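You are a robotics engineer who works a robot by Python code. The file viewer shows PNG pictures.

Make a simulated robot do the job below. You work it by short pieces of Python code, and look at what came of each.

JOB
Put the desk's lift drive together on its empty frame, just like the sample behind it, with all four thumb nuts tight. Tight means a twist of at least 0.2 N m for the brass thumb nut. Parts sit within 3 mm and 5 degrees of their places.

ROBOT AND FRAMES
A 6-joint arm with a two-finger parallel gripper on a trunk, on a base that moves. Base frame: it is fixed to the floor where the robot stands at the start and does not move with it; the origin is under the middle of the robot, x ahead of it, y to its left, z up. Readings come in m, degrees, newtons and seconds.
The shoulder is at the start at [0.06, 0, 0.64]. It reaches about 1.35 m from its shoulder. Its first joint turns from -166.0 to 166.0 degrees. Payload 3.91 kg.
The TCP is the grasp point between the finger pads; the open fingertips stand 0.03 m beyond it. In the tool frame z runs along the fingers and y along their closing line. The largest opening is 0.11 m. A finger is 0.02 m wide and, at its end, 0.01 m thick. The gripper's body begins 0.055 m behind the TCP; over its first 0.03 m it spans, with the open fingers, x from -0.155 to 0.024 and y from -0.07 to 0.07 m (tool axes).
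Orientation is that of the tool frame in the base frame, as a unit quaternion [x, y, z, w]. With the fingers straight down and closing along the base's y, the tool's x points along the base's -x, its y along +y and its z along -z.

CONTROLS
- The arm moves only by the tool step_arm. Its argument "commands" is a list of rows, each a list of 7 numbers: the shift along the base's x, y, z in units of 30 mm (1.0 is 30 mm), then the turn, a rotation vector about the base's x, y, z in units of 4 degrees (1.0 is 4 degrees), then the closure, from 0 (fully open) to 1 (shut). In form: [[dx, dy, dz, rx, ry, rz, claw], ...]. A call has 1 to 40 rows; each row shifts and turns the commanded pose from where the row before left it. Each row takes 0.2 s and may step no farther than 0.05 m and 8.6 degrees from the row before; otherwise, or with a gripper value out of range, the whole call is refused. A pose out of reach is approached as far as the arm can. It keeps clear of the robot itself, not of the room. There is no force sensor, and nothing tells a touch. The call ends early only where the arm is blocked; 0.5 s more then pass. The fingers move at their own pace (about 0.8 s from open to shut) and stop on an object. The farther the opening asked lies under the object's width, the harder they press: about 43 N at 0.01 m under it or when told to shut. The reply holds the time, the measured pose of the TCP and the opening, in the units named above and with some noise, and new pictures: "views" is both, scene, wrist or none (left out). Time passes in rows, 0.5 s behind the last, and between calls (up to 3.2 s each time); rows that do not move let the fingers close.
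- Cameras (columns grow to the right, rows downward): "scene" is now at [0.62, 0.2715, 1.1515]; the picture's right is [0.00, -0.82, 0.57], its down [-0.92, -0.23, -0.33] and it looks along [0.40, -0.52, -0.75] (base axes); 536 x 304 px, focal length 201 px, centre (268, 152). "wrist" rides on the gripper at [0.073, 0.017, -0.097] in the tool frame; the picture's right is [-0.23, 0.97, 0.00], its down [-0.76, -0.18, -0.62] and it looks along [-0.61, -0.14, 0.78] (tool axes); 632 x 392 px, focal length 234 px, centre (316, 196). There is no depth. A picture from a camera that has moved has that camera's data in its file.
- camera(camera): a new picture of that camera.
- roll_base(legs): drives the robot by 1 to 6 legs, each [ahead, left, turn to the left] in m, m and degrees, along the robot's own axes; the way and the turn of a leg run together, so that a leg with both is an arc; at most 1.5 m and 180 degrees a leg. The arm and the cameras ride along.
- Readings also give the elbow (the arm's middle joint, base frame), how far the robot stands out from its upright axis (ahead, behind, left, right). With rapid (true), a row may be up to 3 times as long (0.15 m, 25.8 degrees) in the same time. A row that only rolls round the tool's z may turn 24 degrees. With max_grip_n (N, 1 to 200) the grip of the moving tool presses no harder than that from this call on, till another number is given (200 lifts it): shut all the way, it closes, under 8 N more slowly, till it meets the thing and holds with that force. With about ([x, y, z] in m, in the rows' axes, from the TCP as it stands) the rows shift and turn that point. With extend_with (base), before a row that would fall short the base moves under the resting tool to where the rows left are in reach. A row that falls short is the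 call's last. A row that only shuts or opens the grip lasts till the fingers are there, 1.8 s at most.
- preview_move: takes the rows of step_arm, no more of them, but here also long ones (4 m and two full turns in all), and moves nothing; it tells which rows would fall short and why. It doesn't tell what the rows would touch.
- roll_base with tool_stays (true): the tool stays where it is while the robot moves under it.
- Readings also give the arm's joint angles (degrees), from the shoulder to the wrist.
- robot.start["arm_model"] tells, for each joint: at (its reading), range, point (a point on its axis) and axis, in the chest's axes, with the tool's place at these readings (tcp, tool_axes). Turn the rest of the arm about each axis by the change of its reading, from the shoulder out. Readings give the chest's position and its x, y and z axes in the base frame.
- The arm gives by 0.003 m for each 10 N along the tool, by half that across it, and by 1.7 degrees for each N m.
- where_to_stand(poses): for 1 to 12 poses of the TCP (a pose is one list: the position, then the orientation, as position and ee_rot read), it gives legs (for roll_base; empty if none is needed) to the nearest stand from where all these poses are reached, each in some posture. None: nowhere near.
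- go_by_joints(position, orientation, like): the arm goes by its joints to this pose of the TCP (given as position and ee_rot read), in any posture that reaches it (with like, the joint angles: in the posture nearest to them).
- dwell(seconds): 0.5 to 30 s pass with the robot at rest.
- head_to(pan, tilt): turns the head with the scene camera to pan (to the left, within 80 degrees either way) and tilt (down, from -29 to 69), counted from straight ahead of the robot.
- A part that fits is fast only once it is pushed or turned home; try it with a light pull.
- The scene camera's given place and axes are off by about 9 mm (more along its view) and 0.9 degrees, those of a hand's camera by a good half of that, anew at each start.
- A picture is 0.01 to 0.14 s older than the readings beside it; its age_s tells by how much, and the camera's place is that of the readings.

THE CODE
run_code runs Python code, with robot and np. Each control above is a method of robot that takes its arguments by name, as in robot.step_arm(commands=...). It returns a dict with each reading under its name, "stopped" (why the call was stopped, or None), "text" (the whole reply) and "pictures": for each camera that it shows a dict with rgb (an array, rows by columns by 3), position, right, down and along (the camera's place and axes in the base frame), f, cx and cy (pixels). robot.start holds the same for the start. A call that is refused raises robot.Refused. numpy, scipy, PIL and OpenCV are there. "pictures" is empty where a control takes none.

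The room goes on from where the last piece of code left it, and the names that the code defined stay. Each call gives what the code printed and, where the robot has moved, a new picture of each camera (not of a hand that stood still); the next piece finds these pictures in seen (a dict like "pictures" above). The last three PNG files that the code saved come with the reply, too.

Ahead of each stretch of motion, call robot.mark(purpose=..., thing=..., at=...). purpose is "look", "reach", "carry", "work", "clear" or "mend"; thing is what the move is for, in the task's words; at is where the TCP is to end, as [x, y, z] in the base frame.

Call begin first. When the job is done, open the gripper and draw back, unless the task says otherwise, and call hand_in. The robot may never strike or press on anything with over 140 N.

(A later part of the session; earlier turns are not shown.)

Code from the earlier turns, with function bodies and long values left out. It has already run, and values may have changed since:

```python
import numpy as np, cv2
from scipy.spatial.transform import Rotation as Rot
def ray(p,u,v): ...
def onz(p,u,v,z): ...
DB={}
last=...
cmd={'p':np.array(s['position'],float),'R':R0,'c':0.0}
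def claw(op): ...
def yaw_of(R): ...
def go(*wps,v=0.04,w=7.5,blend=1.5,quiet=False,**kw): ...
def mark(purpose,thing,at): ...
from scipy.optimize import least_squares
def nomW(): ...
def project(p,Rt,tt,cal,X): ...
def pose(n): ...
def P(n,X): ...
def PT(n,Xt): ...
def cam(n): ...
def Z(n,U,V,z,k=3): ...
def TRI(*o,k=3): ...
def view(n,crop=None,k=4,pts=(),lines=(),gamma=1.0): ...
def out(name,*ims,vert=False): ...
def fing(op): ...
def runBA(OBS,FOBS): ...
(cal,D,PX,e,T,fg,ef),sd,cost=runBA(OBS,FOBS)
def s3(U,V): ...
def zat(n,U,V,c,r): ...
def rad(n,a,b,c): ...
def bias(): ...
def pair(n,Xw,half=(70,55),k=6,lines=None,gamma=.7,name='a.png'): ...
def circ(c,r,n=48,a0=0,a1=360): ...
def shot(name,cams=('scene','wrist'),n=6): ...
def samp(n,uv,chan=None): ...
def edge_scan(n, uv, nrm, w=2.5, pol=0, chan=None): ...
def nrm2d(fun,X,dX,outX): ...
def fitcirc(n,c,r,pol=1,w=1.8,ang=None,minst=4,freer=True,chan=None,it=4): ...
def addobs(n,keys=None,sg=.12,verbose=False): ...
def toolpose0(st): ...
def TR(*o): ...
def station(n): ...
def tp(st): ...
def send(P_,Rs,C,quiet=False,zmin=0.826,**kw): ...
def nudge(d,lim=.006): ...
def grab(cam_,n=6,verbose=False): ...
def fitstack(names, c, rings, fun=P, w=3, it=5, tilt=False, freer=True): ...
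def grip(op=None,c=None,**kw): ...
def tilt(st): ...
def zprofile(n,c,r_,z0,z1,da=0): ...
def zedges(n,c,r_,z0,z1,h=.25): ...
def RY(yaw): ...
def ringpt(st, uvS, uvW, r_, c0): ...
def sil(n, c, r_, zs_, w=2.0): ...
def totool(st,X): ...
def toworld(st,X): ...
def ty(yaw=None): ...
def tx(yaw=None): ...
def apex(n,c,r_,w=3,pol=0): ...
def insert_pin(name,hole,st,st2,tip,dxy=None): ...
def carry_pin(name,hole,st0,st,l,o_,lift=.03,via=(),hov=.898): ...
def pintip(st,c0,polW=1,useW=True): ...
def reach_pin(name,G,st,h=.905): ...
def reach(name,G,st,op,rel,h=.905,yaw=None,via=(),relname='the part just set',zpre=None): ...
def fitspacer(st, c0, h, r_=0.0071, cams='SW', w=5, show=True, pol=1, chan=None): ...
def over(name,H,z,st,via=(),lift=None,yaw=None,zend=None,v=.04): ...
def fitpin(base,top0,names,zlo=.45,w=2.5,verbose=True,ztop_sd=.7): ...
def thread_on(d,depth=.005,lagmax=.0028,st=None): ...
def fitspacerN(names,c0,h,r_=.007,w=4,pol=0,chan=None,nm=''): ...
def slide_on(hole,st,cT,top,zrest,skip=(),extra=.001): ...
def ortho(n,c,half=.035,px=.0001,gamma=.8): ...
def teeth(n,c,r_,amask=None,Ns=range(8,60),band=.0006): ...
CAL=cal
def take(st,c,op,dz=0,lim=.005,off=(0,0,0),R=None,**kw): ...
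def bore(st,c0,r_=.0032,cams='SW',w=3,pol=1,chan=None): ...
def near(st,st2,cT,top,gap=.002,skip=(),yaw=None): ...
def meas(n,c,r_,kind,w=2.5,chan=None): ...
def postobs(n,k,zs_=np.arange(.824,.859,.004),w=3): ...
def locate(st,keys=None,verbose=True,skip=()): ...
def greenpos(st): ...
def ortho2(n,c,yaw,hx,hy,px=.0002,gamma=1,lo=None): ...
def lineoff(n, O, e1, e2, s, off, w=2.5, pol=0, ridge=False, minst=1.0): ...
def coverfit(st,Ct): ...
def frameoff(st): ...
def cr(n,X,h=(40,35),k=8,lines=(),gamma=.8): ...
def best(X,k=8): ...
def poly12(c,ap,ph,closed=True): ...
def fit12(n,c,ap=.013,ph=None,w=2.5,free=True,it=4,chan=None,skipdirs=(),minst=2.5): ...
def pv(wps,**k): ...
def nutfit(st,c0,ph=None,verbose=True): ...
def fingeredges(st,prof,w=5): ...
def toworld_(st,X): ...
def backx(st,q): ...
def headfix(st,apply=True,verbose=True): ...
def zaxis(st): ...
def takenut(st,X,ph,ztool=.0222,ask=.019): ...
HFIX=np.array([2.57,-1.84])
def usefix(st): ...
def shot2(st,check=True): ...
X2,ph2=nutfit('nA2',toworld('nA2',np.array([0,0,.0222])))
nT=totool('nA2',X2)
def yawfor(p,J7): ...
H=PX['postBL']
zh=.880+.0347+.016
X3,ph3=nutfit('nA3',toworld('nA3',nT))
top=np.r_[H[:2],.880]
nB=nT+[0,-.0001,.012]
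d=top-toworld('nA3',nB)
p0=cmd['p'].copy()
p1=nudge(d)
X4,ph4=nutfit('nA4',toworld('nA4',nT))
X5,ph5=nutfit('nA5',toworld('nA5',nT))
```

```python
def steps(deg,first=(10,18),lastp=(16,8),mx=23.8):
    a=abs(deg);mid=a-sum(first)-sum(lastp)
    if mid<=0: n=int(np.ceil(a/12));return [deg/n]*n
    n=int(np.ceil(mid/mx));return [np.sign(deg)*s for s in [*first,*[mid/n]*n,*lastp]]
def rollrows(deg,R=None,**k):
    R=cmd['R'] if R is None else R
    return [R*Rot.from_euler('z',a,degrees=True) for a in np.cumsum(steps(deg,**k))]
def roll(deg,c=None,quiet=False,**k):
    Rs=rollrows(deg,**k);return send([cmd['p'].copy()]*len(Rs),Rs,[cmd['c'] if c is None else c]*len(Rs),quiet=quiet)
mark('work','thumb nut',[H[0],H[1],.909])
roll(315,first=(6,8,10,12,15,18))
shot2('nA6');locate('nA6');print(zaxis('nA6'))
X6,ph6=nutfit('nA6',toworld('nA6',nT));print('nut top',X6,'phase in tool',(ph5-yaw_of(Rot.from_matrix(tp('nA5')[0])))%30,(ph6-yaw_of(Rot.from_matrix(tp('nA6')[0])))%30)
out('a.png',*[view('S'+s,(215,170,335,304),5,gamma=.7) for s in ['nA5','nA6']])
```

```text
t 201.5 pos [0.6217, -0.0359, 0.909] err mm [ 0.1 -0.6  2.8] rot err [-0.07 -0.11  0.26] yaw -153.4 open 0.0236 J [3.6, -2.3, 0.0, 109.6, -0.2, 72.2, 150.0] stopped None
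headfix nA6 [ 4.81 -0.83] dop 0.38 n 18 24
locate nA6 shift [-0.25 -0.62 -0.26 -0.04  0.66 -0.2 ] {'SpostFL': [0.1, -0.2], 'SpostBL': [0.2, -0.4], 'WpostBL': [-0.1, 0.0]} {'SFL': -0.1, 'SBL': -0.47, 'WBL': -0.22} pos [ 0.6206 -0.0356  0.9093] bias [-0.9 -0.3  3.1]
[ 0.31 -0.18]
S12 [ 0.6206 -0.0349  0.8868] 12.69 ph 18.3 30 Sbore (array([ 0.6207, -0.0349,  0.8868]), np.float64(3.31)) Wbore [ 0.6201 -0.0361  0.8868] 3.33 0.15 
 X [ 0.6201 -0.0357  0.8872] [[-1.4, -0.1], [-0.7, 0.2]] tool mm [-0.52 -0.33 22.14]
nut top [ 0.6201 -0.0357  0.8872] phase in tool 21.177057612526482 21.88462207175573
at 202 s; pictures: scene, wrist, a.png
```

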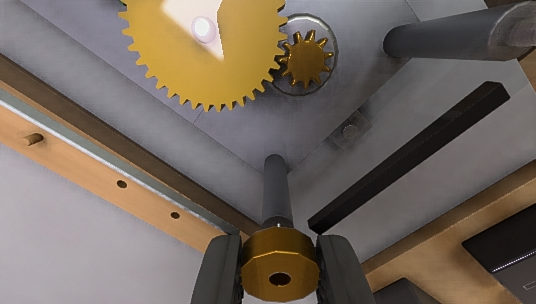

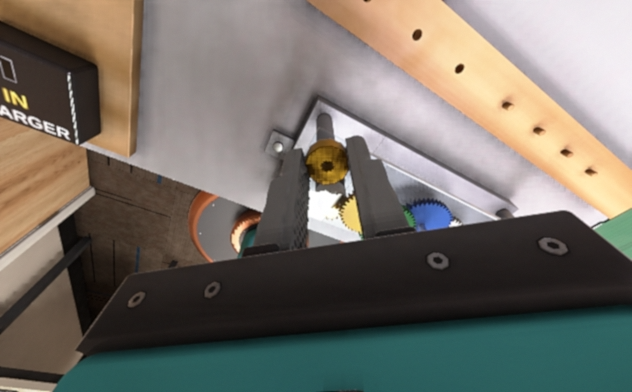

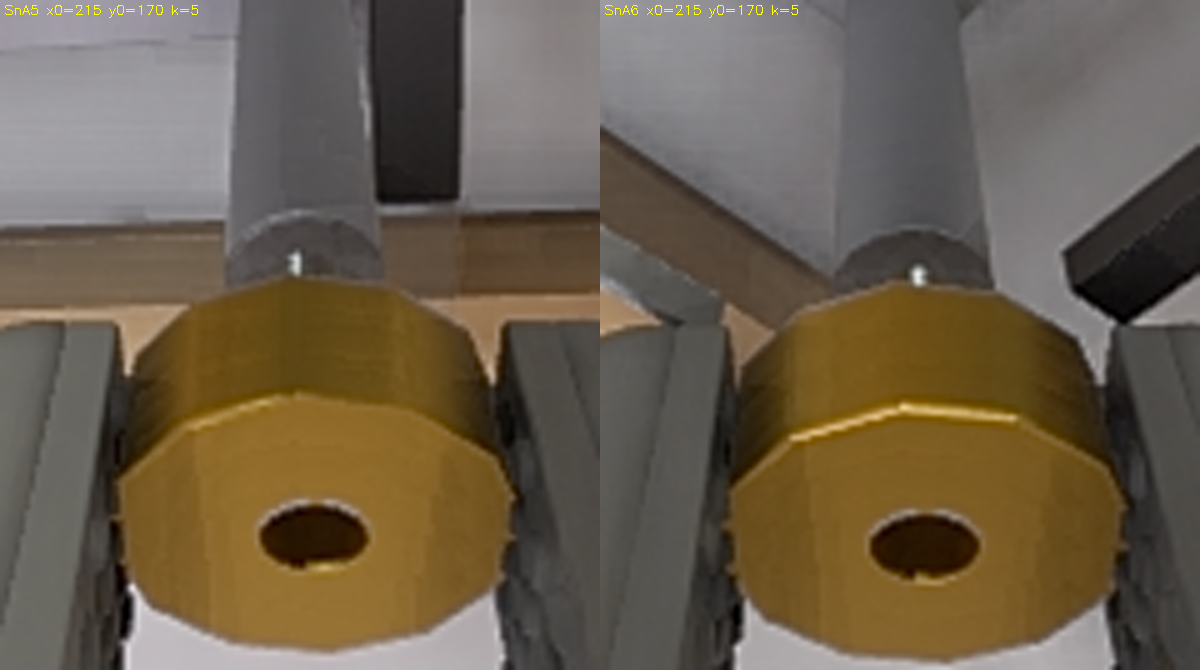

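```python
def shot2(st):
    shot(st);headfix(st,True)
def nutstate(st,c0=None):
    R,t=tp(st);X,ph=nutfit(st,toworld(st,nT) if c0 is None else c0);y=yaw_of(Rot.from_matrix(R))
    print(st,'nut top',X.round(4),'tool',(totool(st,X)*1e3).round(2),'phase',round(ph,1),'in tool',round((ph-y)%30,1),'open',DB['W'+st]['open']);return X,ph
def unwind(deg,dz=0,op=.034):
    p=cmd['p'].copy();R=cmd['R'];Rs=rollrows(-deg,first=(14,),lastp=(12,));p1=p+[0,0,dz]
    P_=[p]+[p]*len(Rs);RR=[R]+Rs;C=[claw(op)]*len(P_)
    return send(P_,RR,C)
mark('work','thumb nut',[H[0],H[1],.908])
unwind(315)
shot2('nA7');locate('nA7');print(zaxis('nA7'));X7,ph7=nutstate('nA7')
pair('nA7',X7,lines=[circ(top-[0,0,.014],.006),poly12(X7,.0125,ph7)])
```

```text
t 205.5 pos [0.6227, -0.0363, 0.9076] err mm [ 1.1 -1.   1.4] rot err [-0.11 -0.15  0.47] yaw 161.8 open 0.0344 J [3.6, -2.3, 0.0, 109.7, -0.1, 72.0, -165.2] stopped None
wrist [0.094 0.007 0.008 0.033 0.208 0.008 0.   ] [1, 2, 3, 5, 6] [[0.684, -0.0727, 1.0042], [0.684, -0.0727, 1.0042]]
headfix nA7 [ 2.57 -1.79] dop 0.41 n 19 25
locate nA7 shift [ 0.05 -0.19  0.06  0.02 -0.12  0.04] {'SpostBL': [0.9, 0.1], 'WpostFL': [0.1, -0.1]} {'WFL': -0.05, 'WBL': 0.3} pos [ 0.622  -0.0352  0.9077] bias [0.4 0.1 1.4]
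[ 0.48 -0.15]
Traceback (most recent call last):
  File "code116", line 12, in <module>
    shot2('nA7');locate('nA7');print(zaxis('nA7'));X7,ph7=nutstate('nA7')
                                                          ~~~~~~~~^^^^^^^
  File "code116", line 4, in nutstate
    R,t=tp(st);X,ph=nutfit(st,toworld(st,nT) if c0 is None else c0);y=yaw_of(Rot.from_matrix(R))
                    ~~~~~~^^^^^^^^^^^^^^^^^^^^^^^^^^^^^^^^^^^^^^^^^
  File "code106", line 4, in nutfit
    X,e_=TR(('S'+st,*fs['uv']),('W'+st,*bw['uv']))
                                        ~~^^^^^^
TypeError: 'NoneType' object is not subscriptable
at 206 s; pictures: scene, wrist
```

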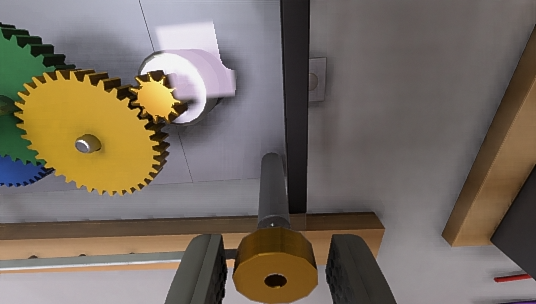

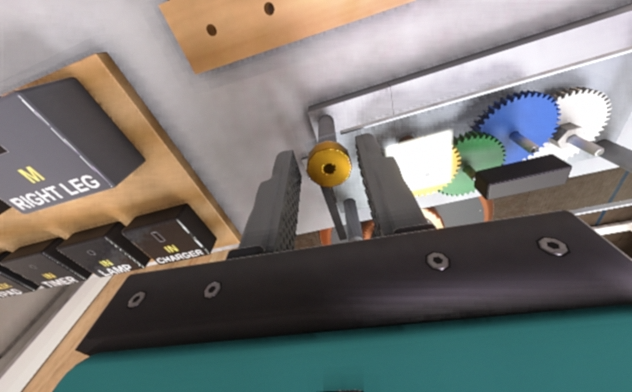

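```python
def nutfit(st,c0,ph=None,verbose=True):
    c0=np.array(c0,float);S,W='S'+st,'W'+st
    def dark(n,c,rad):
        u,v=P(n,c);im=cv2.GaussianBlur(DB[n]['img'].astype(np.float32)@np.array([.6,.4,0],np.float32),(0,0),2.0);Y,X_=np.mgrid[:im.shape[0],:im.shape[1]]
        m=np.hypot(X_+.5-u,Y+.5-v)<rad;i=np.argmin(np.where(m,im,1e9));return X_.flat[i]+.5,Y.flat[i]+.5
    X,_=TR((S,*dark(S,c0,13)),(W,*dark(W,c0,8)))
    for it in range(2):
        bs=fitcirc(S,X,.0033,pol=1,w=3,it=5,minst=1.5);bw=fitcirc(W,X,.0033,pol=1,w=3,it=5,minst=1.0,chan=[1,0,-.5])
        X,e_=TR((S,*bs['uv']),(W,*bw['uv']))
    fs=fit12(S,X,.0125,ph=ph,w=2.5)
    if verbose: print('S12',((fs['c']-X)*1e3).round(1),round(fs['ap']*1e3,2),'ph',round(fs['ph'],1),fs['n'],'bore r',round(bs['r']*1e3,2),round(bw['r']*1e3,2),'res',e_)
    return X,fs['ph']
for s in ['nA5','nA6']: headfix(s);nutstate(s)
X7,ph7=nutstate('nA7')
pair('nA7',X7,lines=[circ(top-[0,0,.014],.006),poly12(X7,.0125,ph7),circ(X7,.0033)])
```

```text
headfix nA5 [ 2.62 -1.81] dop 0.41 n 16 21
S12 [-0.1  0.3  0. ] 12.57 ph 2.6 39 bore r 3.29 3.24 res [[-0.7, -0.1], [-0.4, 0.1]]
nA5 nut top [ 0.6203 -0.0356  0.8879] tool [-0.52  0.13 22.61] phase 2.6 in tool 21.1 open 0.0235
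headfix nA6 [ 4.81 -0.83] dop 0.38 n 18 24
S12 [-0.2 -0.   0. ] 12.53 ph 17.6 29 bore r 3.28 3.41 res [[-0.2, -0.0], [-0.1, 0.0]]
nA6 nut top [ 0.6202 -0.036   0.8871] tool [-0.59  0.01 22.26] phase 17.6 in tool 21.1 open 0.0236
S12 [-0.1  0.3  0. ] 12.57 ph 18.7 38 bore r 3.3 3.26 res [[-0.8, -0.1], [-0.4, 0.1]]
nA7 nut top [ 0.6204 -0.0356  0.8868] tool [-1.59  0.85 20.88] phase 18.7 in tool 7.0 open 0.0344
at 206 s; pictures: a.png
```

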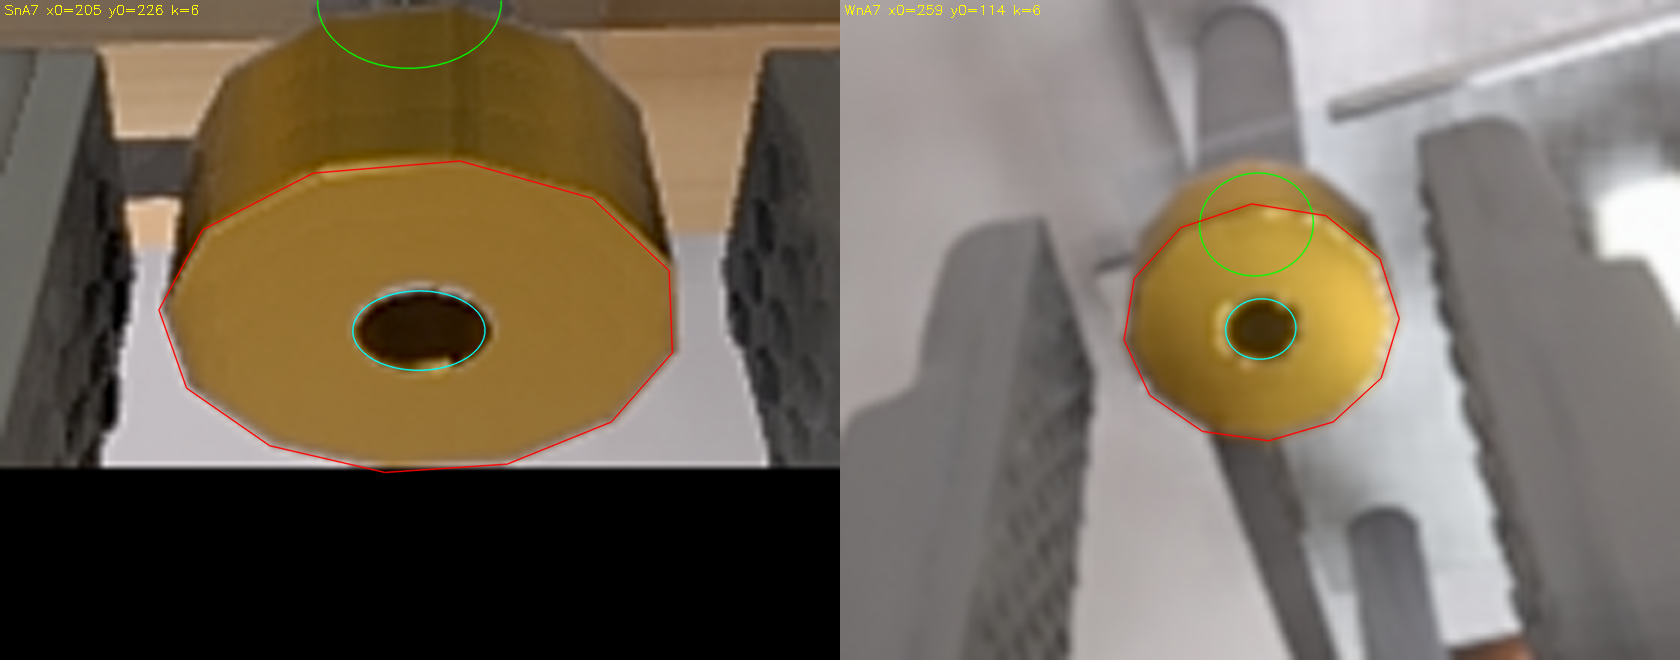

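```python
def stroke(deg,d=(0,0,0),ask=.019,quiet=False):
    p=nudge(d,.004);R=cmd['R'];Rs=rollrows(deg,first=(14,),lastp=(12,));P_=[p,p]+[p]*len(Rs);RR=[R,R]+Rs;C=[claw(.030)]+[claw(ask)]*(len(Rs)+1)
    return send(P_,RR,C,quiet=quiet)
def centre(st,X,ztool):
    R,t=tp(st);return X-(t+R@[0,0,ztool])
d=centre('nA7',X7,.0212);print(d*1e3)
stroke(315,d)
shot2('nA8');locate('nA8');print(zaxis('nA8'));X8,ph8=nutstate('nA8')
for h in(.008,.009,.010): print(h,P('SnA8',poly12(X8-[0,0,h],.0125,ph8))[:,1].min())
pair('nA8',X8+[0,0,-.004],lines=[circ(top-[0,0,.014],.006),poly12(X8,.0125,ph8),poly12(X8-[0,0,.009],.0125,ph8)])
```

```text
[-1.7787 -0.3081  0.3087]
t 209.7 pos [0.6207, -0.0364, 0.907] err mm [ 0.9 -0.8  0.4] rot err [ 0.04 -0.55 -0.21] yaw -153.9 open 0.0234 J [3.6, -2.6, 0.0, 110.1, -0.1, 71.5, 150.3] stopped None
wrist [0.009 0.029 0.014 0.038 0.024 0.011 0.   ] [1, 2, 4, 5, 6] [[0.6911, -0.0169, 1.004], [0.6911, -0.0169, 1.004]]
headfix nA8 [ 4.89 -0.83] dop 0.47 n 14 20
locate nA8 shift [ 0.41  0.19  0.34  1.51  0.24 -0.43] {'SpostFL': [0.5, 0.0], 'SpostBL': [1.2, -0.0], 'WpostBL': [0.9, 0.0], 'WpostBR': [-0.1, -0.7]} {'SFL': -0.09, 'SBL': 0.19, 'WBL': 0.94} pos [ 0.6207 -0.0348  0.9072] bias [0.9 0.8 0.6]
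[ 0.83 -0.01]
S12 [-0.2  0.   0. ] 12.55 ph 2.9 26 bore r 3.29 3.4 res [[-0.2, -0.0], [-0.1, 0.0]]
nA8 nut top [ 0.6202 -0.0353  0.8863] tool [-0.97  0.05 20.86] phase 2.9 in tool 6.7 open 0.0234
0.008 231.7545341077789
0.009 229.15451962482445
0.01 226.62744288560225
at 210 s; pictures: scene, wrist, a.png
```

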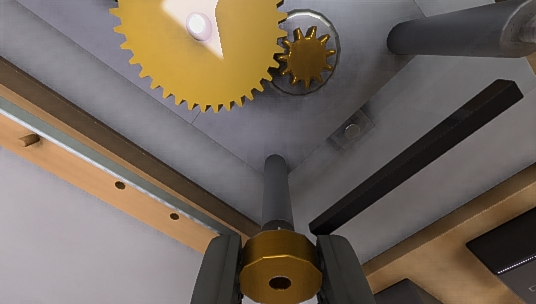

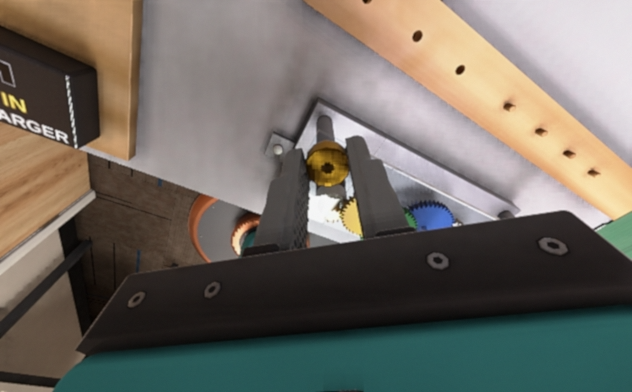

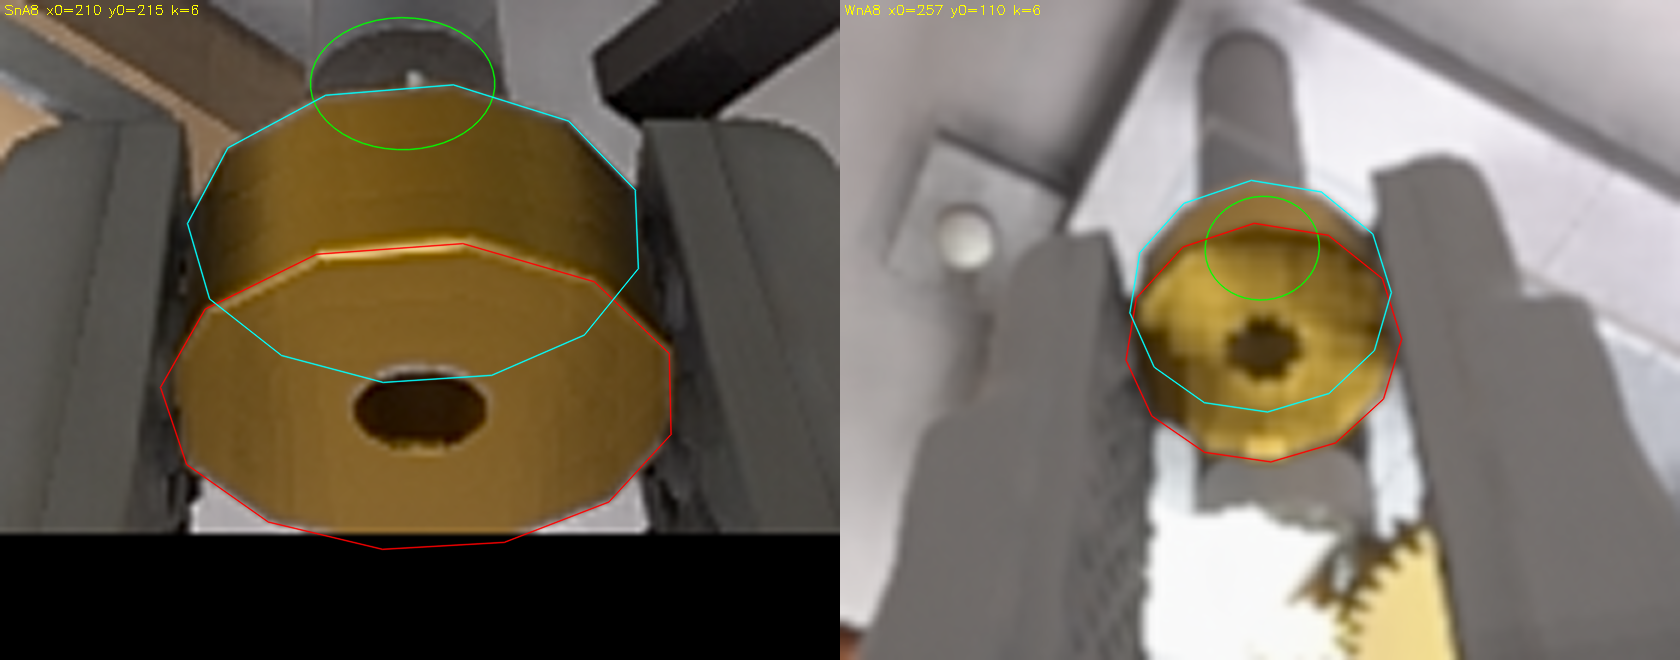

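```python
def overshoulder(st,X,h0=.020,w=5,show=False):
    n='S'+st;o=cam(n)['position'];a0=np.arctan2(o[1]-X[1],o[0]-X[0]);a=a0+np.radians(np.arange(-40,41,5));E=np.c_[np.cos(a),np.sin(a),0*a]
    hs=np.arange(h0-.005,h0+.005,.00005);pr=np.array([samp(n,P(n,X-[0,0,h]+.006*E)[None],None).mean() for h in hs])
    from scipy.ndimage import gaussian_filter1d as gf
    g=gf(pr,4,order=1);return hs,pr,g
import matplotlib;matplotlib.use('Agg');import matplotlib.pyplot as plt
```

```text
Traceback (most recent call last):
  File "code119", line 6, in <module>
    import matplotlib;matplotlib.use('Agg');import matplotlib.pyplot as plt
    ^^^^^^^^^^^^^^^^^
ModuleNotFoundError: No module named 'matplotlib'
at 210 s; pictures: none, as the robot has not moved
```

```python
def strip(st,X,h0=.008,h1=.027):
    n='S'+st;o=cam(n)['position'];a0=np.arctan2(o[1]-X[1],o[0]-X[0]);a=a0+np.radians(np.arange(-50,50.1,.8));E=np.c_[np.cos(a),np.sin(a),0*a]
    hs=np.arange(h0,h1,.00004);G=X-hs[:,None,None]*np.array([0,0,1.])+.006*E[None];uv=P(n,G)
    im=cv2.remap(DB[n]['img'],(uv[...,0]-.5).astype(np.float32),(uv[...,1]-.5).astype(np.float32),cv2.INTER_CUBIC)
    from scipy.ndimage import gaussian_filter1d as gf
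    pr=im[:,25:-25,2].mean(1);g=gf(pr,5,order=1);m=hs>.015;i=np.argmax(np.where(m,g,-1e9))
    im=(255*(np.clip(im,0,255)/255)**.6).astype(np.uint8).copy()
    for h in np.arange(10,27,2):
        y=int((h*1e-3-h0)/.00004);cv2.line(im,(0,y),(8,y),(0,255,0));cv2.putText(im,str(h),(10,y+4),cv2.FONT_HERSHEY_SIMPLEX,.35,(0,255,0))
    cv2.line(im,(110,i),(126,i),(255,0,0));cv2.putText(im,st,(60,12),cv2.FONT_HERSHEY_SIMPLEX,.4,(255,255,0));return hs[i],im
NX={};ims=[]
for s in ['nA4','nA5','nA6','nA7','nA8']:
    headfix(s,True,False) if s!='nA4' else usefix(s)
    NX[s]=nutfit(s,toworld(s,nT-[0,0,.001]),verbose=False)[0];h,im=strip(s,NX[s]);ims.append(im);print(s,round(h*1e3,2),NX[s][2].round(4))
out('a.png',*[cv2.resize(i,None,fx=1.6,fy=1.6) for i in ims])
```

```text
nA4 21.04 0.8879
nA5 21.04 0.8879
nA6 15.0 0.8871
nA7 20.2 0.8868
nA8 19.48 0.8863
at 210 s; pictures: a.png
```

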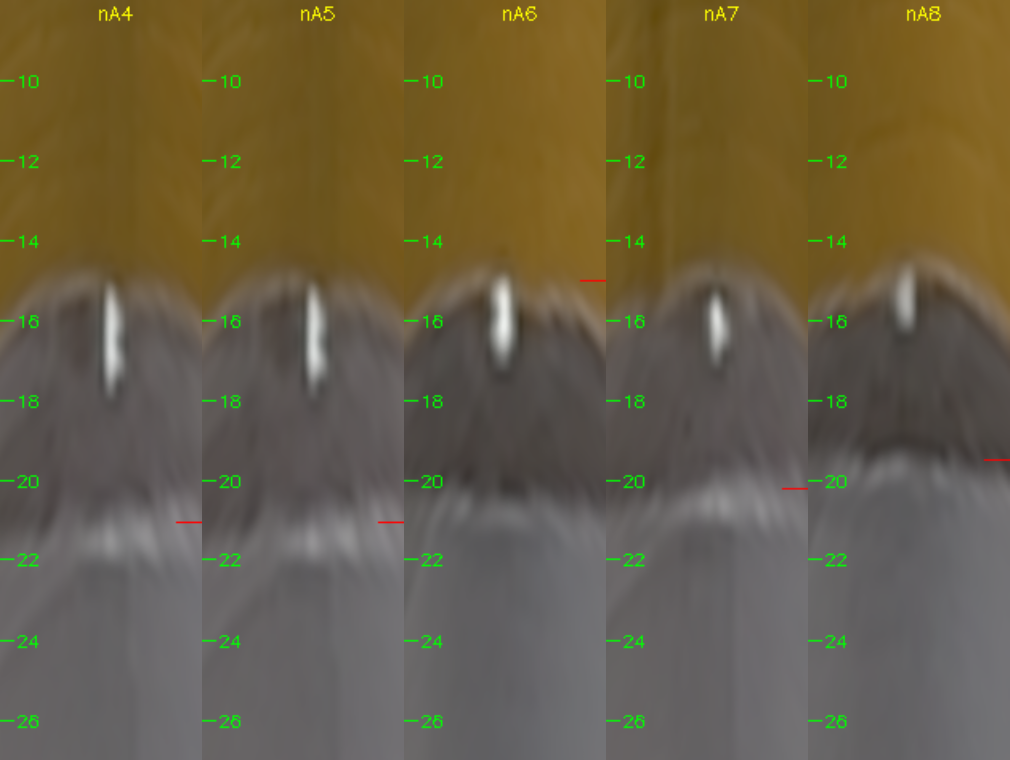

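```python
def strip(st,X,h0=.008,h1=.027,hmin=.016):
    n='S'+st;o=cam(n)['position'];a0=np.arctan2(o[1]-X[1],o[0]-X[0]);a=a0+np.radians(np.arange(-50,50.1,.8));E=np.c_[np.cos(a),np.sin(a),0*a]
    hs=np.arange(h0,h1,.00004);G=X-hs[:,None,None]*np.array([0,0,1.])+.006*E[None];uv=P(n,G)
    im=cv2.remap(DB[n]['img'],(uv[...,0]-.5).astype(np.float32),(uv[...,1]-.5).astype(np.float32),cv2.INTER_CUBIC)
    from scipy.ndimage import gaussian_filter1d as gf
    pr=im[:,35:-35,0].mean(1);g=gf(pr,5,order=1);m=hs>hmin;i=np.argmax(np.where(m,g,-1e9))
    im=(255*(np.clip(im,0,255)/255)**.6).astype(np.uint8).copy()
    for h in np.arange(10,27,2):
        y=int((h*1e-3-h0)/.00004);cv2.line(im,(0,y),(8,y),(0,255,0));cv2.putText(im,str(h),(10,y+4),cv2.FONT_HERSHEY_SIMPLEX,.35,(0,255,0))
    cv2.line(im,(110,i),(126,i),(255,0,0));cv2.putText(im,st,(60,12),cv2.FONT_HERSHEY_SIMPLEX,.4,(255,255,0));return hs[i],im
NS={}
def look(st):
    shot(st);headfix(st,True,False);R,t=tp(st);X,ph=nutfit(st,toworld(st,np.array([0,0,.0218])),verbose=False);y=yaw_of(Rot.from_matrix(R));h,im=strip(st,X)
    lag=(y-yaw_of(cmd['R'])+180)%360-180
    NS[st]=dict(X=X,ph=ph,pt=(ph-y)%30,h=h,im=im,yaw=y,lag=lag,open=DB['W'+st]['open'],J7=last['joint angles'][6],tool=totool(st,X))
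    print(st,'top',X.round(4),'tool',(totool(st,X)*1e3).round(1),'h %.2f'%(h*1e3),'phase %.1f in tool %.1f'%(ph,(ph-y)%30),'yawlag %.2f'%lag,'J7',last['joint angles'][6],'open',DB['W'+st]['open'],'zax',zaxis(st));return NS[st]
def strips(*sts,name='a.png'): out(name,*[cv2.resize(NS[s]['im'],None,fx=1.6,fy=1.6) for s in sts])
def cycle(st,back,deg,zt=.0212):
    unwind(back) if back else None
    a=look(st+'o');d=centre(st+'o',a['X'],zt);d[:2]*=(np.linalg.norm(d[:2])>.0005)*.8;print('  shift',(d*1e3).round(1));assert abs(d[2])<.003
    stroke(deg,d,quiet=True);b=look(st+'c');sl=(b['pt']-a['pt']+15)%30-15;print('  slip %.1f sank %.2f'%(sl,(a['h']-b['h'])*1e3));return sl
mark('work','thumb nut',[H[0],H[1],.9055])
for k in (3,4):
    if abs(cycle('A%d'%k,315,315))>4: break
strips(*[s for s in NS])
```

```text
t 213.8 pos [0.6201, -0.0361, 0.9058] err mm [ 0.3 -0.5 -0.8] rot err [0.04 0.05 0.24] yaw 161.6 open 0.0346 J [3.6, -2.4, 0.0, 109.9, -0.2, 72.2, -165.1] stopped None
wrist [0.033 0.007 0.089 0.007 0.125 0.024 0.   ] [1, 3, 5, 6] [[0.6827, -0.0745, 1.0033], [0.6827, -0.0745, 1.0033]]
A3o top [ 0.6203 -0.0358  0.8857] tool [ 0.6 -0.  20.8] h 19.40 phase 4.0 in tool 22.4 yawlag 0.26 J7 -165.1 open 0.0346 zax [ 0.16 -0.12]
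  shift [ 0.4 -0.1  0.4]
A3c top [ 0.6202 -0.035   0.8849] tool [-0.3  0.  21.6] h 18.56 phase 17.9 in tool 21.7 yawlag -0.11 J7 150.3 open 0.0234 zax [ 0.41 -0.32]
  slip -0.7 sank 0.84
t 222.1 pos [0.6206, -0.036, 0.9059] err mm [ 0.4 -0.3 -1. ] rot err [-0.09 -0.04  0.24] yaw 161.6 open 0.0345 J [3.7, -2.5, 0.0, 109.9, -0.2, 72.1, -165.3] stopped None
A4o top [ 0.6212 -0.0349  0.8851] tool [ 0.5 -1.2 21.9] h 18.44 phase 18.3 in tool 6.7 yawlag 0.24 J7 -165.3 open 0.0345 zax [ 0.32 -0.2 ]
  shift [ 0.7  0.8 -0.7]
wrist [0.014 0.036 0.031 0.024 0.012 0.014 0.   ] [4, 5, 6] [[0.6914, -0.0176, 1.003], [0.6914, -0.0176, 1.003]]
A4c top [ 0.6197 -0.0351  0.8841] tool [ 0.8  0.  22.1] h 17.76 phase 3.7 in tool 7.6 yawlag -0.26 J7 150.4 open 0.0235 zax [ 0.13 -0.21]
  slip 0.9 sank 0.68
at 226 s; pictures: scene, wrist, a.png
```

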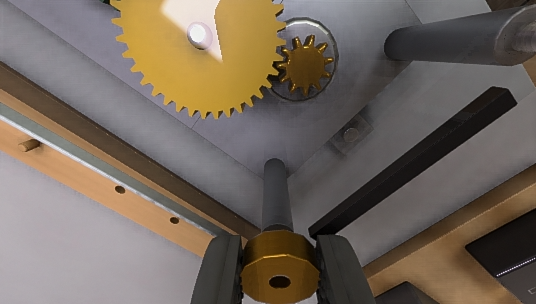

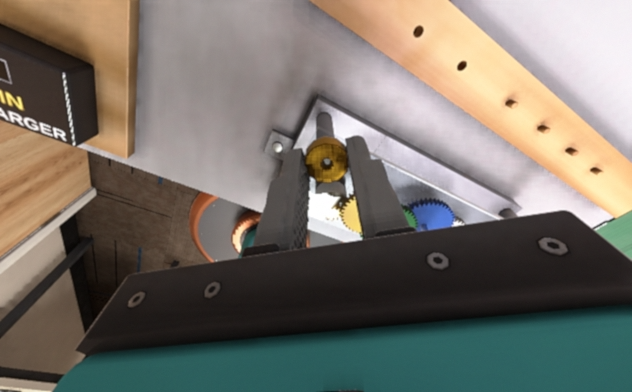

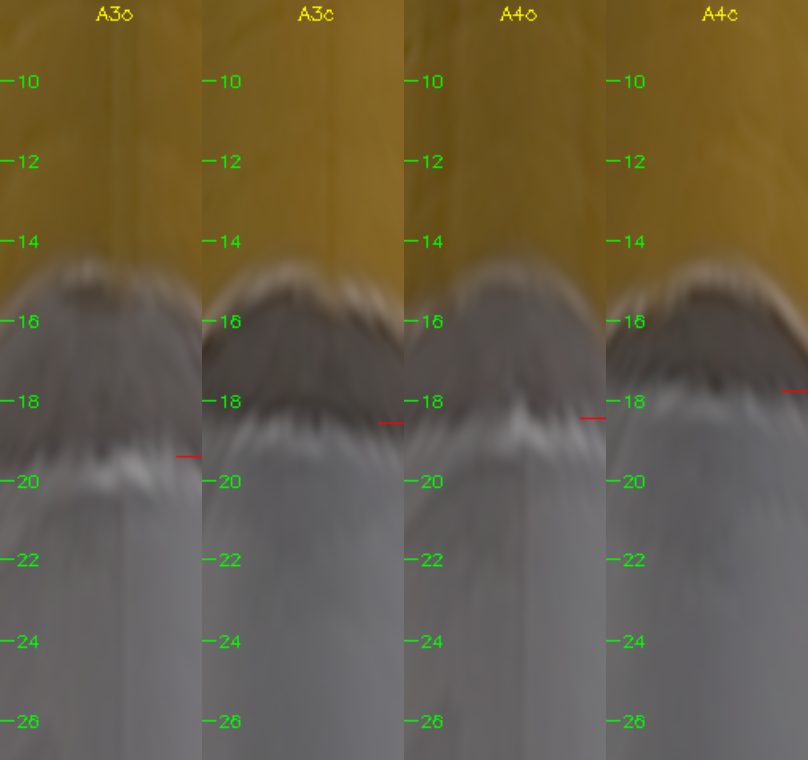

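```python
def stalled(a,b): return abs((b['pt']-a['pt']+15)%30-15)>3 or b['lag']>.45 or b['open']>.0240
def cycle2(st,back,parts,zt=.0214,ask=.019):
    if back: unwind(back)
    a=look(st+'o');d=centre(st+'o',a['X'],zt);d[:2]*=(np.linalg.norm(d[:2])>.0007)*.6;print('  shift',(d*1e3).round(1));assert abs(d[2])<.003
    for i,deg in enumerate(parts):
        if i==0: stroke(deg,d,quiet=True,ask=ask)
        else: roll(deg,quiet=True,first=(14,),lastp=(12,))
        b=look(st+'c%d'%i);print('  turned',sum(parts[:i+1]),'slip %.1f sank %.2f'%((b['pt']-a['pt']+15)%30-15,(a['h']-b['h'])*1e3))
        if stalled(a,b): return True
    return False
mark('work','thumb nut',[H[0],H[1],.9045])
print(cycle2('A5',315,[165,150]))
strips(*[s for s in NS][-4:])
```

```text
t 230.4 pos [0.6205, -0.0346, 0.908] err mm [-0.4  0.4  1.8] rot err [-0.11 -0.15  0.24] yaw 161.6 open 0.0341 J [3.6, -2.4, 0.0, 109.9, -0.2, 72.0, -165.1] stopped None
wrist [0.032 0.129 0.132 0.083 0.125 0.008 0.   ] [3, 4, 5, 6] [[0.6832, -0.0727, 1.0054], [0.6832, -0.0727, 1.0054]]
A5o top [ 0.6203 -0.0352  0.8849] tool [-0.1  0.8 23.1] h 17.68 phase 3.4 in tool 21.8 yawlag 0.23 J7 -165.1 open 0.0341 zax [ 0.42 -0.17]
  shift [-0.2 -0.5 -1.7]
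A5c0 top [ 0.62   -0.0353  0.8836] tool [-0.1 -0.  23.2] h 17.40 phase 19.5 in tool 22.7 yawlag 0.47 J7 -0.7 open 0.0233 zax [-0.12  0.18]
  turned 165 slip 0.9 sank 0.28
True
at 233 s; pictures: scene, wrist, a.png
```

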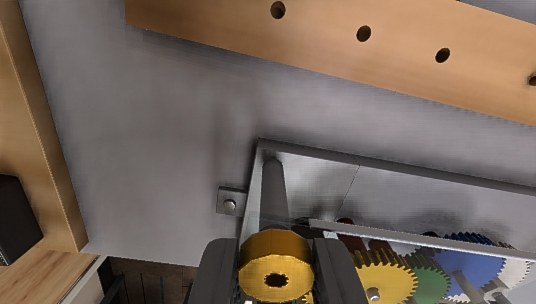

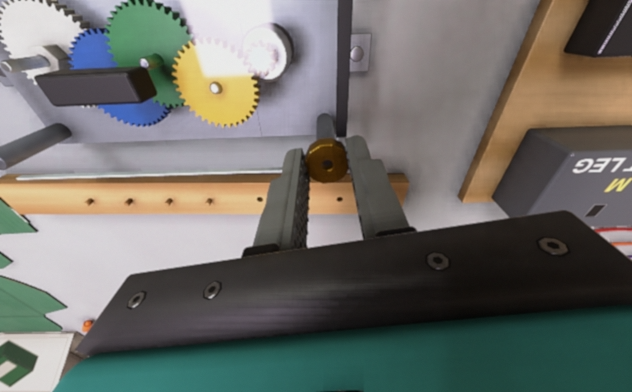

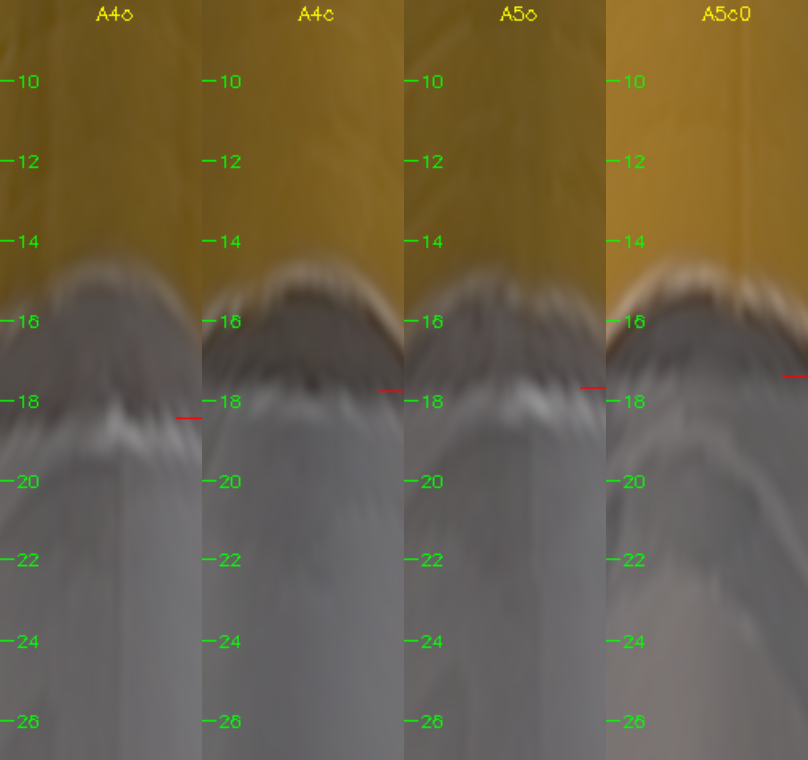

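```python
def stalled(a,b): return abs((b['pt']-a['pt']+15)%30-15)>3 or b['lag']>.75 or b['open']>.0240
a=NS['A5o']
for i,deg in ((1,60),(2,90)):
    roll(deg,quiet=True,first=(14,),lastp=(12,));b=look('A5c%d'%i);print('  slip %.1f sank %.2f'%((b['pt']-a['pt']+15)%30-15,(a['h']-b['h'])*1e3))
    if stalled(a,b): print('stalled');break
strips(*[s for s in NS][-4:])
out('b.png',*[view('S'+s,(215,200,335,304),4,gamma=.7) for s in list(NS)[-3:]])
```

```text
A5c1 top [ 0.6199 -0.0346  0.8836] tool [ 1.2 -0.1 23.3] h 22.84 phase 11.4 in tool 14.8 yawlag 0.21 J7 59.7 open 0.0251 zax [0.13 0.01]
  slip -7.0 sank -5.16
stalled
at 234 s; pictures: scene, wrist, a.png, b.png
```

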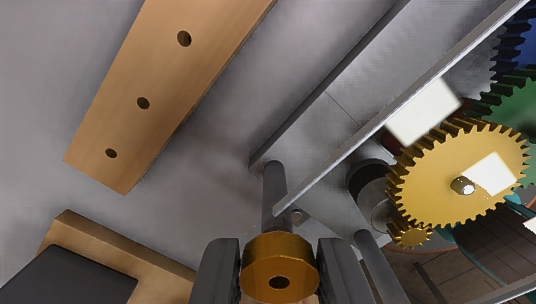

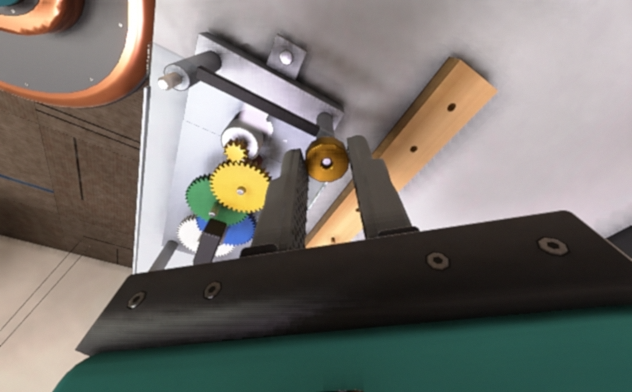

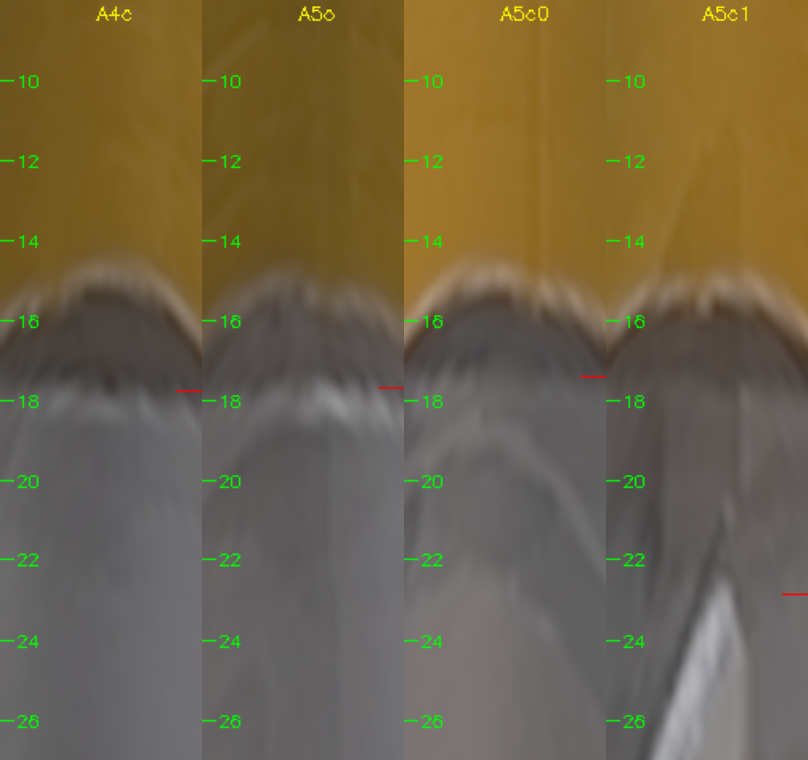

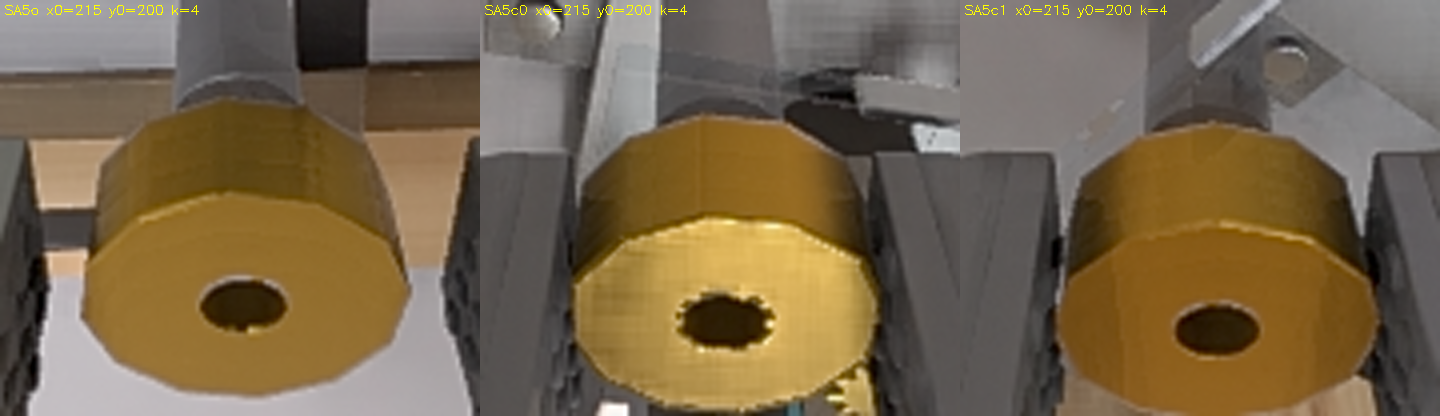

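```python
print('cmd yaw',yaw_of(cmd['R']),[ (s,round(NS[s]['lag'],2),NS[s]['J7']) for s in NS])
def twist(parts,ask):
    Rs=[cmd['R']*Rot.from_euler('z',a,degrees=True) for a in np.cumsum(parts)];return send([cmd['p'].copy()]*len(Rs),Rs,[claw(ask)]*len(Rs))
twist([8,8,8,6],.016)
b=look('A5c2')
out('b.png',*[view('S'+s,(215,200,335,304),4,gamma=.7) for s in list(NS)[-3:]])
```

```text
cmd yaw -63.660439562552085 [('A3o', np.float64(0.26), -165.1), ('A3c', np.float64(-0.11), 150.3), ('A4o', np.float64(0.24), -165.3), ('A4c', np.float64(-0.26), 150.4), ('A5o', np.float64(0.23), -165.1), ('A5c0', np.float64(0.47), -0.7), ('A5c1', np.float64(0.21), 59.7)]
t 235.9 pos [0.6208, -0.0383, 0.9047] err mm [ 0.1 -2.8  0.2] rot err [-0.   0.2  0.5] yaw -93.2 open 0.0233 J [3.7, -2.2, 0.0, 109.9, -0.1, 72.2, 89.4] stopped None
wrist [0.039 0.008 0.025 0.01  0.01  0.033 0.   ] [1, 3, 4, 6] [[0.6408, 0.0362, 1.0036], [0.6408, 0.0362, 1.0036]]
A5c2 top [ 0.6201 -0.0355  0.8836] tool [ 1.5 -0.1 22.5] h 17.44 phase 5.9 in tool 9.0 yawlag 0.52 J7 89.4 open 0.0233 zax [ 0.05 -0.09]
at 236 s; pictures: scene, wrist, b.png
```

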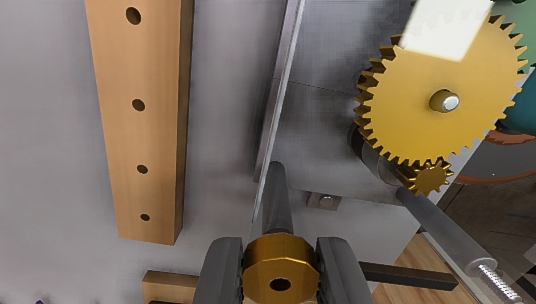

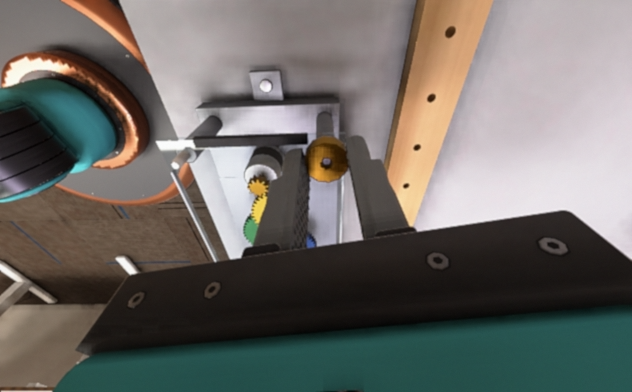

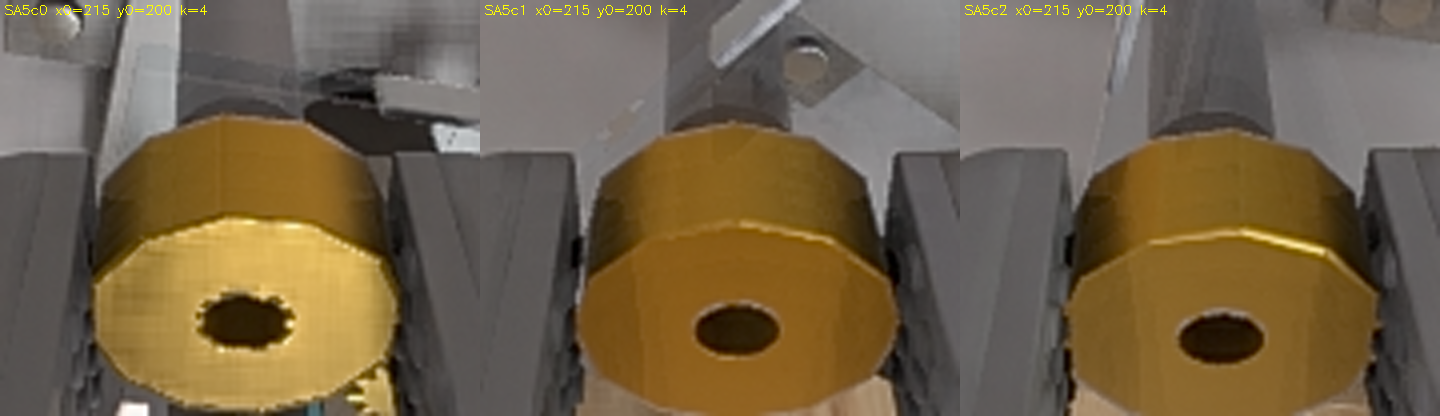

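```python
twist([5,5],.016)
b=look('A5c3')
out('b.png',*[view('S'+s,(215,200,335,304),4,gamma=.7) for s in list(NS)[-3:]])
```

```text
t 236.8 pos [0.62, -0.0359, 0.9055] err mm [-0.7 -0.4  1. ] rot err [ 0.11 -0.13  0.43] yaw -103.2 open 0.0243 J [3.7, -2.4, 0.0, 110.0, 0.0, 71.8, 99.4] stopped None
wrist [0.108 0.019 0.029 0.008 0.016 0.015 0.   ] [1, 3, 4, 5, 6] [[0.652, 0.0321, 1.0031], [0.652, 0.0321, 1.0031]]
A5c3 top [ 0.6197 -0.0357  0.8841] tool [-0.2 -0.1 21.9] h 17.24 phase 7.0 in tool 20.1 yawlag 0.53 J7 99.4 open 0.0243 zax [ 0.39 -0.01]
at 237 s; pictures: scene, wrist, b.png
```

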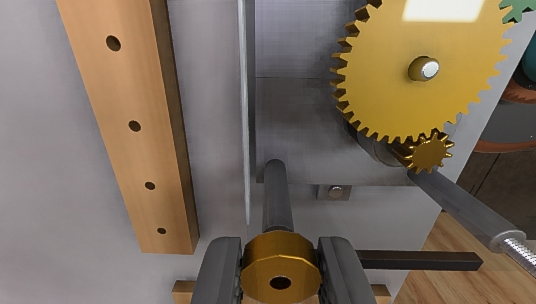

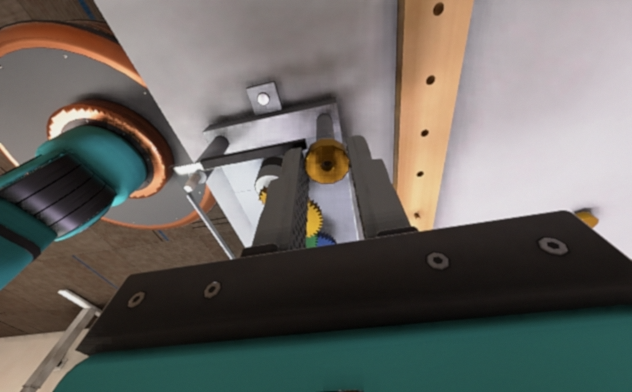

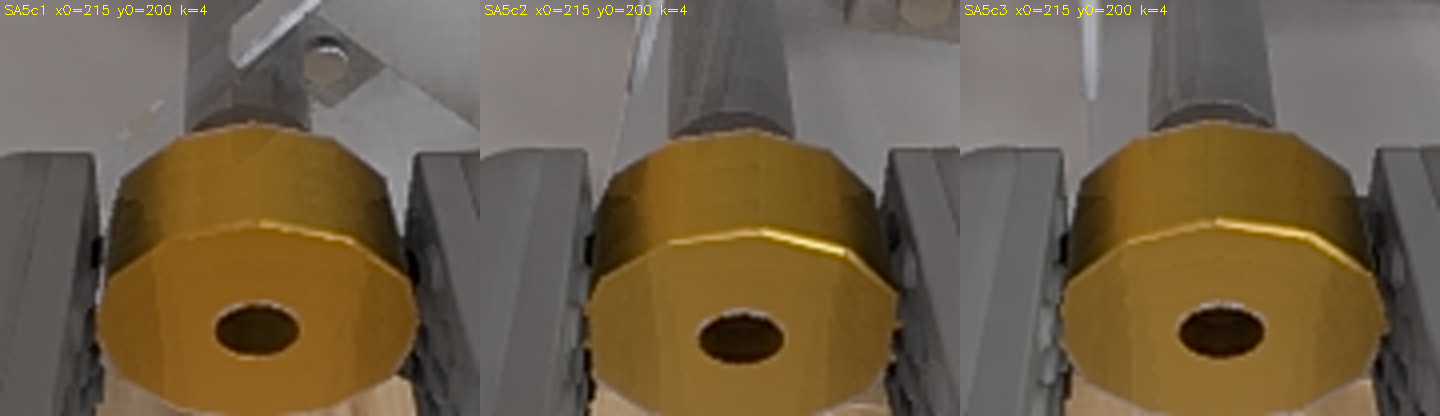

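```python
mark('clear','thumb nut',cmd['p'])
grip(op=.034)
b=look('A5r')
def relpose(s1,s2):
    # rigid motion of the tool between two near stations, from features on known planes
    A=[];
    for ch in 'WS':
        g=[cv2.cvtColor(DB[ch+s]['rgb'],cv2.COLOR_RGB2GRAY).astype(np.float32) for s in(s1,s2)]
        g=[np.clip((x-cv2.GaussianBlur(x,(0,0),6))*2+128,0,255).astype(np.uint8) for x in g]
        m=np.zeros_like(g[0]);
        if ch=='W': m[6:205,6:-6]=1;m[120:,215:450]=0
        else: m[6:-6,6:-6]=1;m[210:,140:420]=0
        p0=cv2.goodFeaturesToTrack(g[0],200,.03,7,mask=m);p1,ok,er=cv2.calcOpticalFlowPyrLK(g[0],g[1],p0,None,winSize=(15,15),maxLevel=2);pb,_,_=cv2.calcOpticalFlowPyrLK(g[1],g[0],p1,None,winSize=(15,15),maxLevel=2)
        ok=(ok[:,0]>0)&(np.linalg.norm(pb-p0,axis=2)[:,0]<.15);c=cam(ch+s1)
        for a,b_ in zip(p0[ok,0]+.5,p1[ok,0]+.5):
            o,d=ray(c,*a)
            if d[2]>-.1: continue
            X=onz(c,*a,.82)
            if X[0]<.46+.257*(X[1]+.2)-.02: X=onz(c,*a,.1)
            A.append((ch,X,b_))
    R,t=tp(s1)
    def f(x):
        R2=Rot.from_rotvec(np.radians(x[3:])).as_matrix()@R;t2=t+x[:3]*1e-3
        return np.concatenate([(project(DB[ch+s1],R2,t2,CAL,np.array([a[1] for a in A if a[0]==ch]))-np.array([a[2] for a in A if a[0]==ch])).ravel() for ch in 'WS'])
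    s_=least_squares(f,np.zeros(6),loss='cauchy',f_scale=.2);print('n',len(A),'shift mm',s_.x[:3].round(2),'rot deg',s_.x[3:].round(3),'med res',np.median(np.abs(s_.fun)).round(2));return s_.x
x=relpose('A5c3','A5r');print('torque ~',-x[5]/1.7)
out('b.png',*[view('S'+s,(215,200,335,304),4,gamma=.7) for s in list(NS)[-3:]])
```

```text
t 237.4 pos [0.6199, -0.0359, 0.9053] err mm [-0.8 -0.4  0.8] rot err [ 0.2  -0.06  0.01] yaw -103.6 open 0.0344 J [3.7, -2.4, 0.0, 110.1, 0.1, 71.8, 99.9] stopped None
A5r top [ 0.6199 -0.0358  0.884 ] tool [-0.1  0.1 21.7] h 17.20 phase 3.7 in tool 17.3 yawlag 0.03 J7 99.9 open 0.0344 zax [0.33 0.1 ]
n 176 shift mm [-0.38  0.05 -0.17] rot deg [ 0.077 -0.037 -0.595] med res 0.17
torque ~ 0.3499444690162208
at 237 s; pictures: scene, wrist, b.png
```

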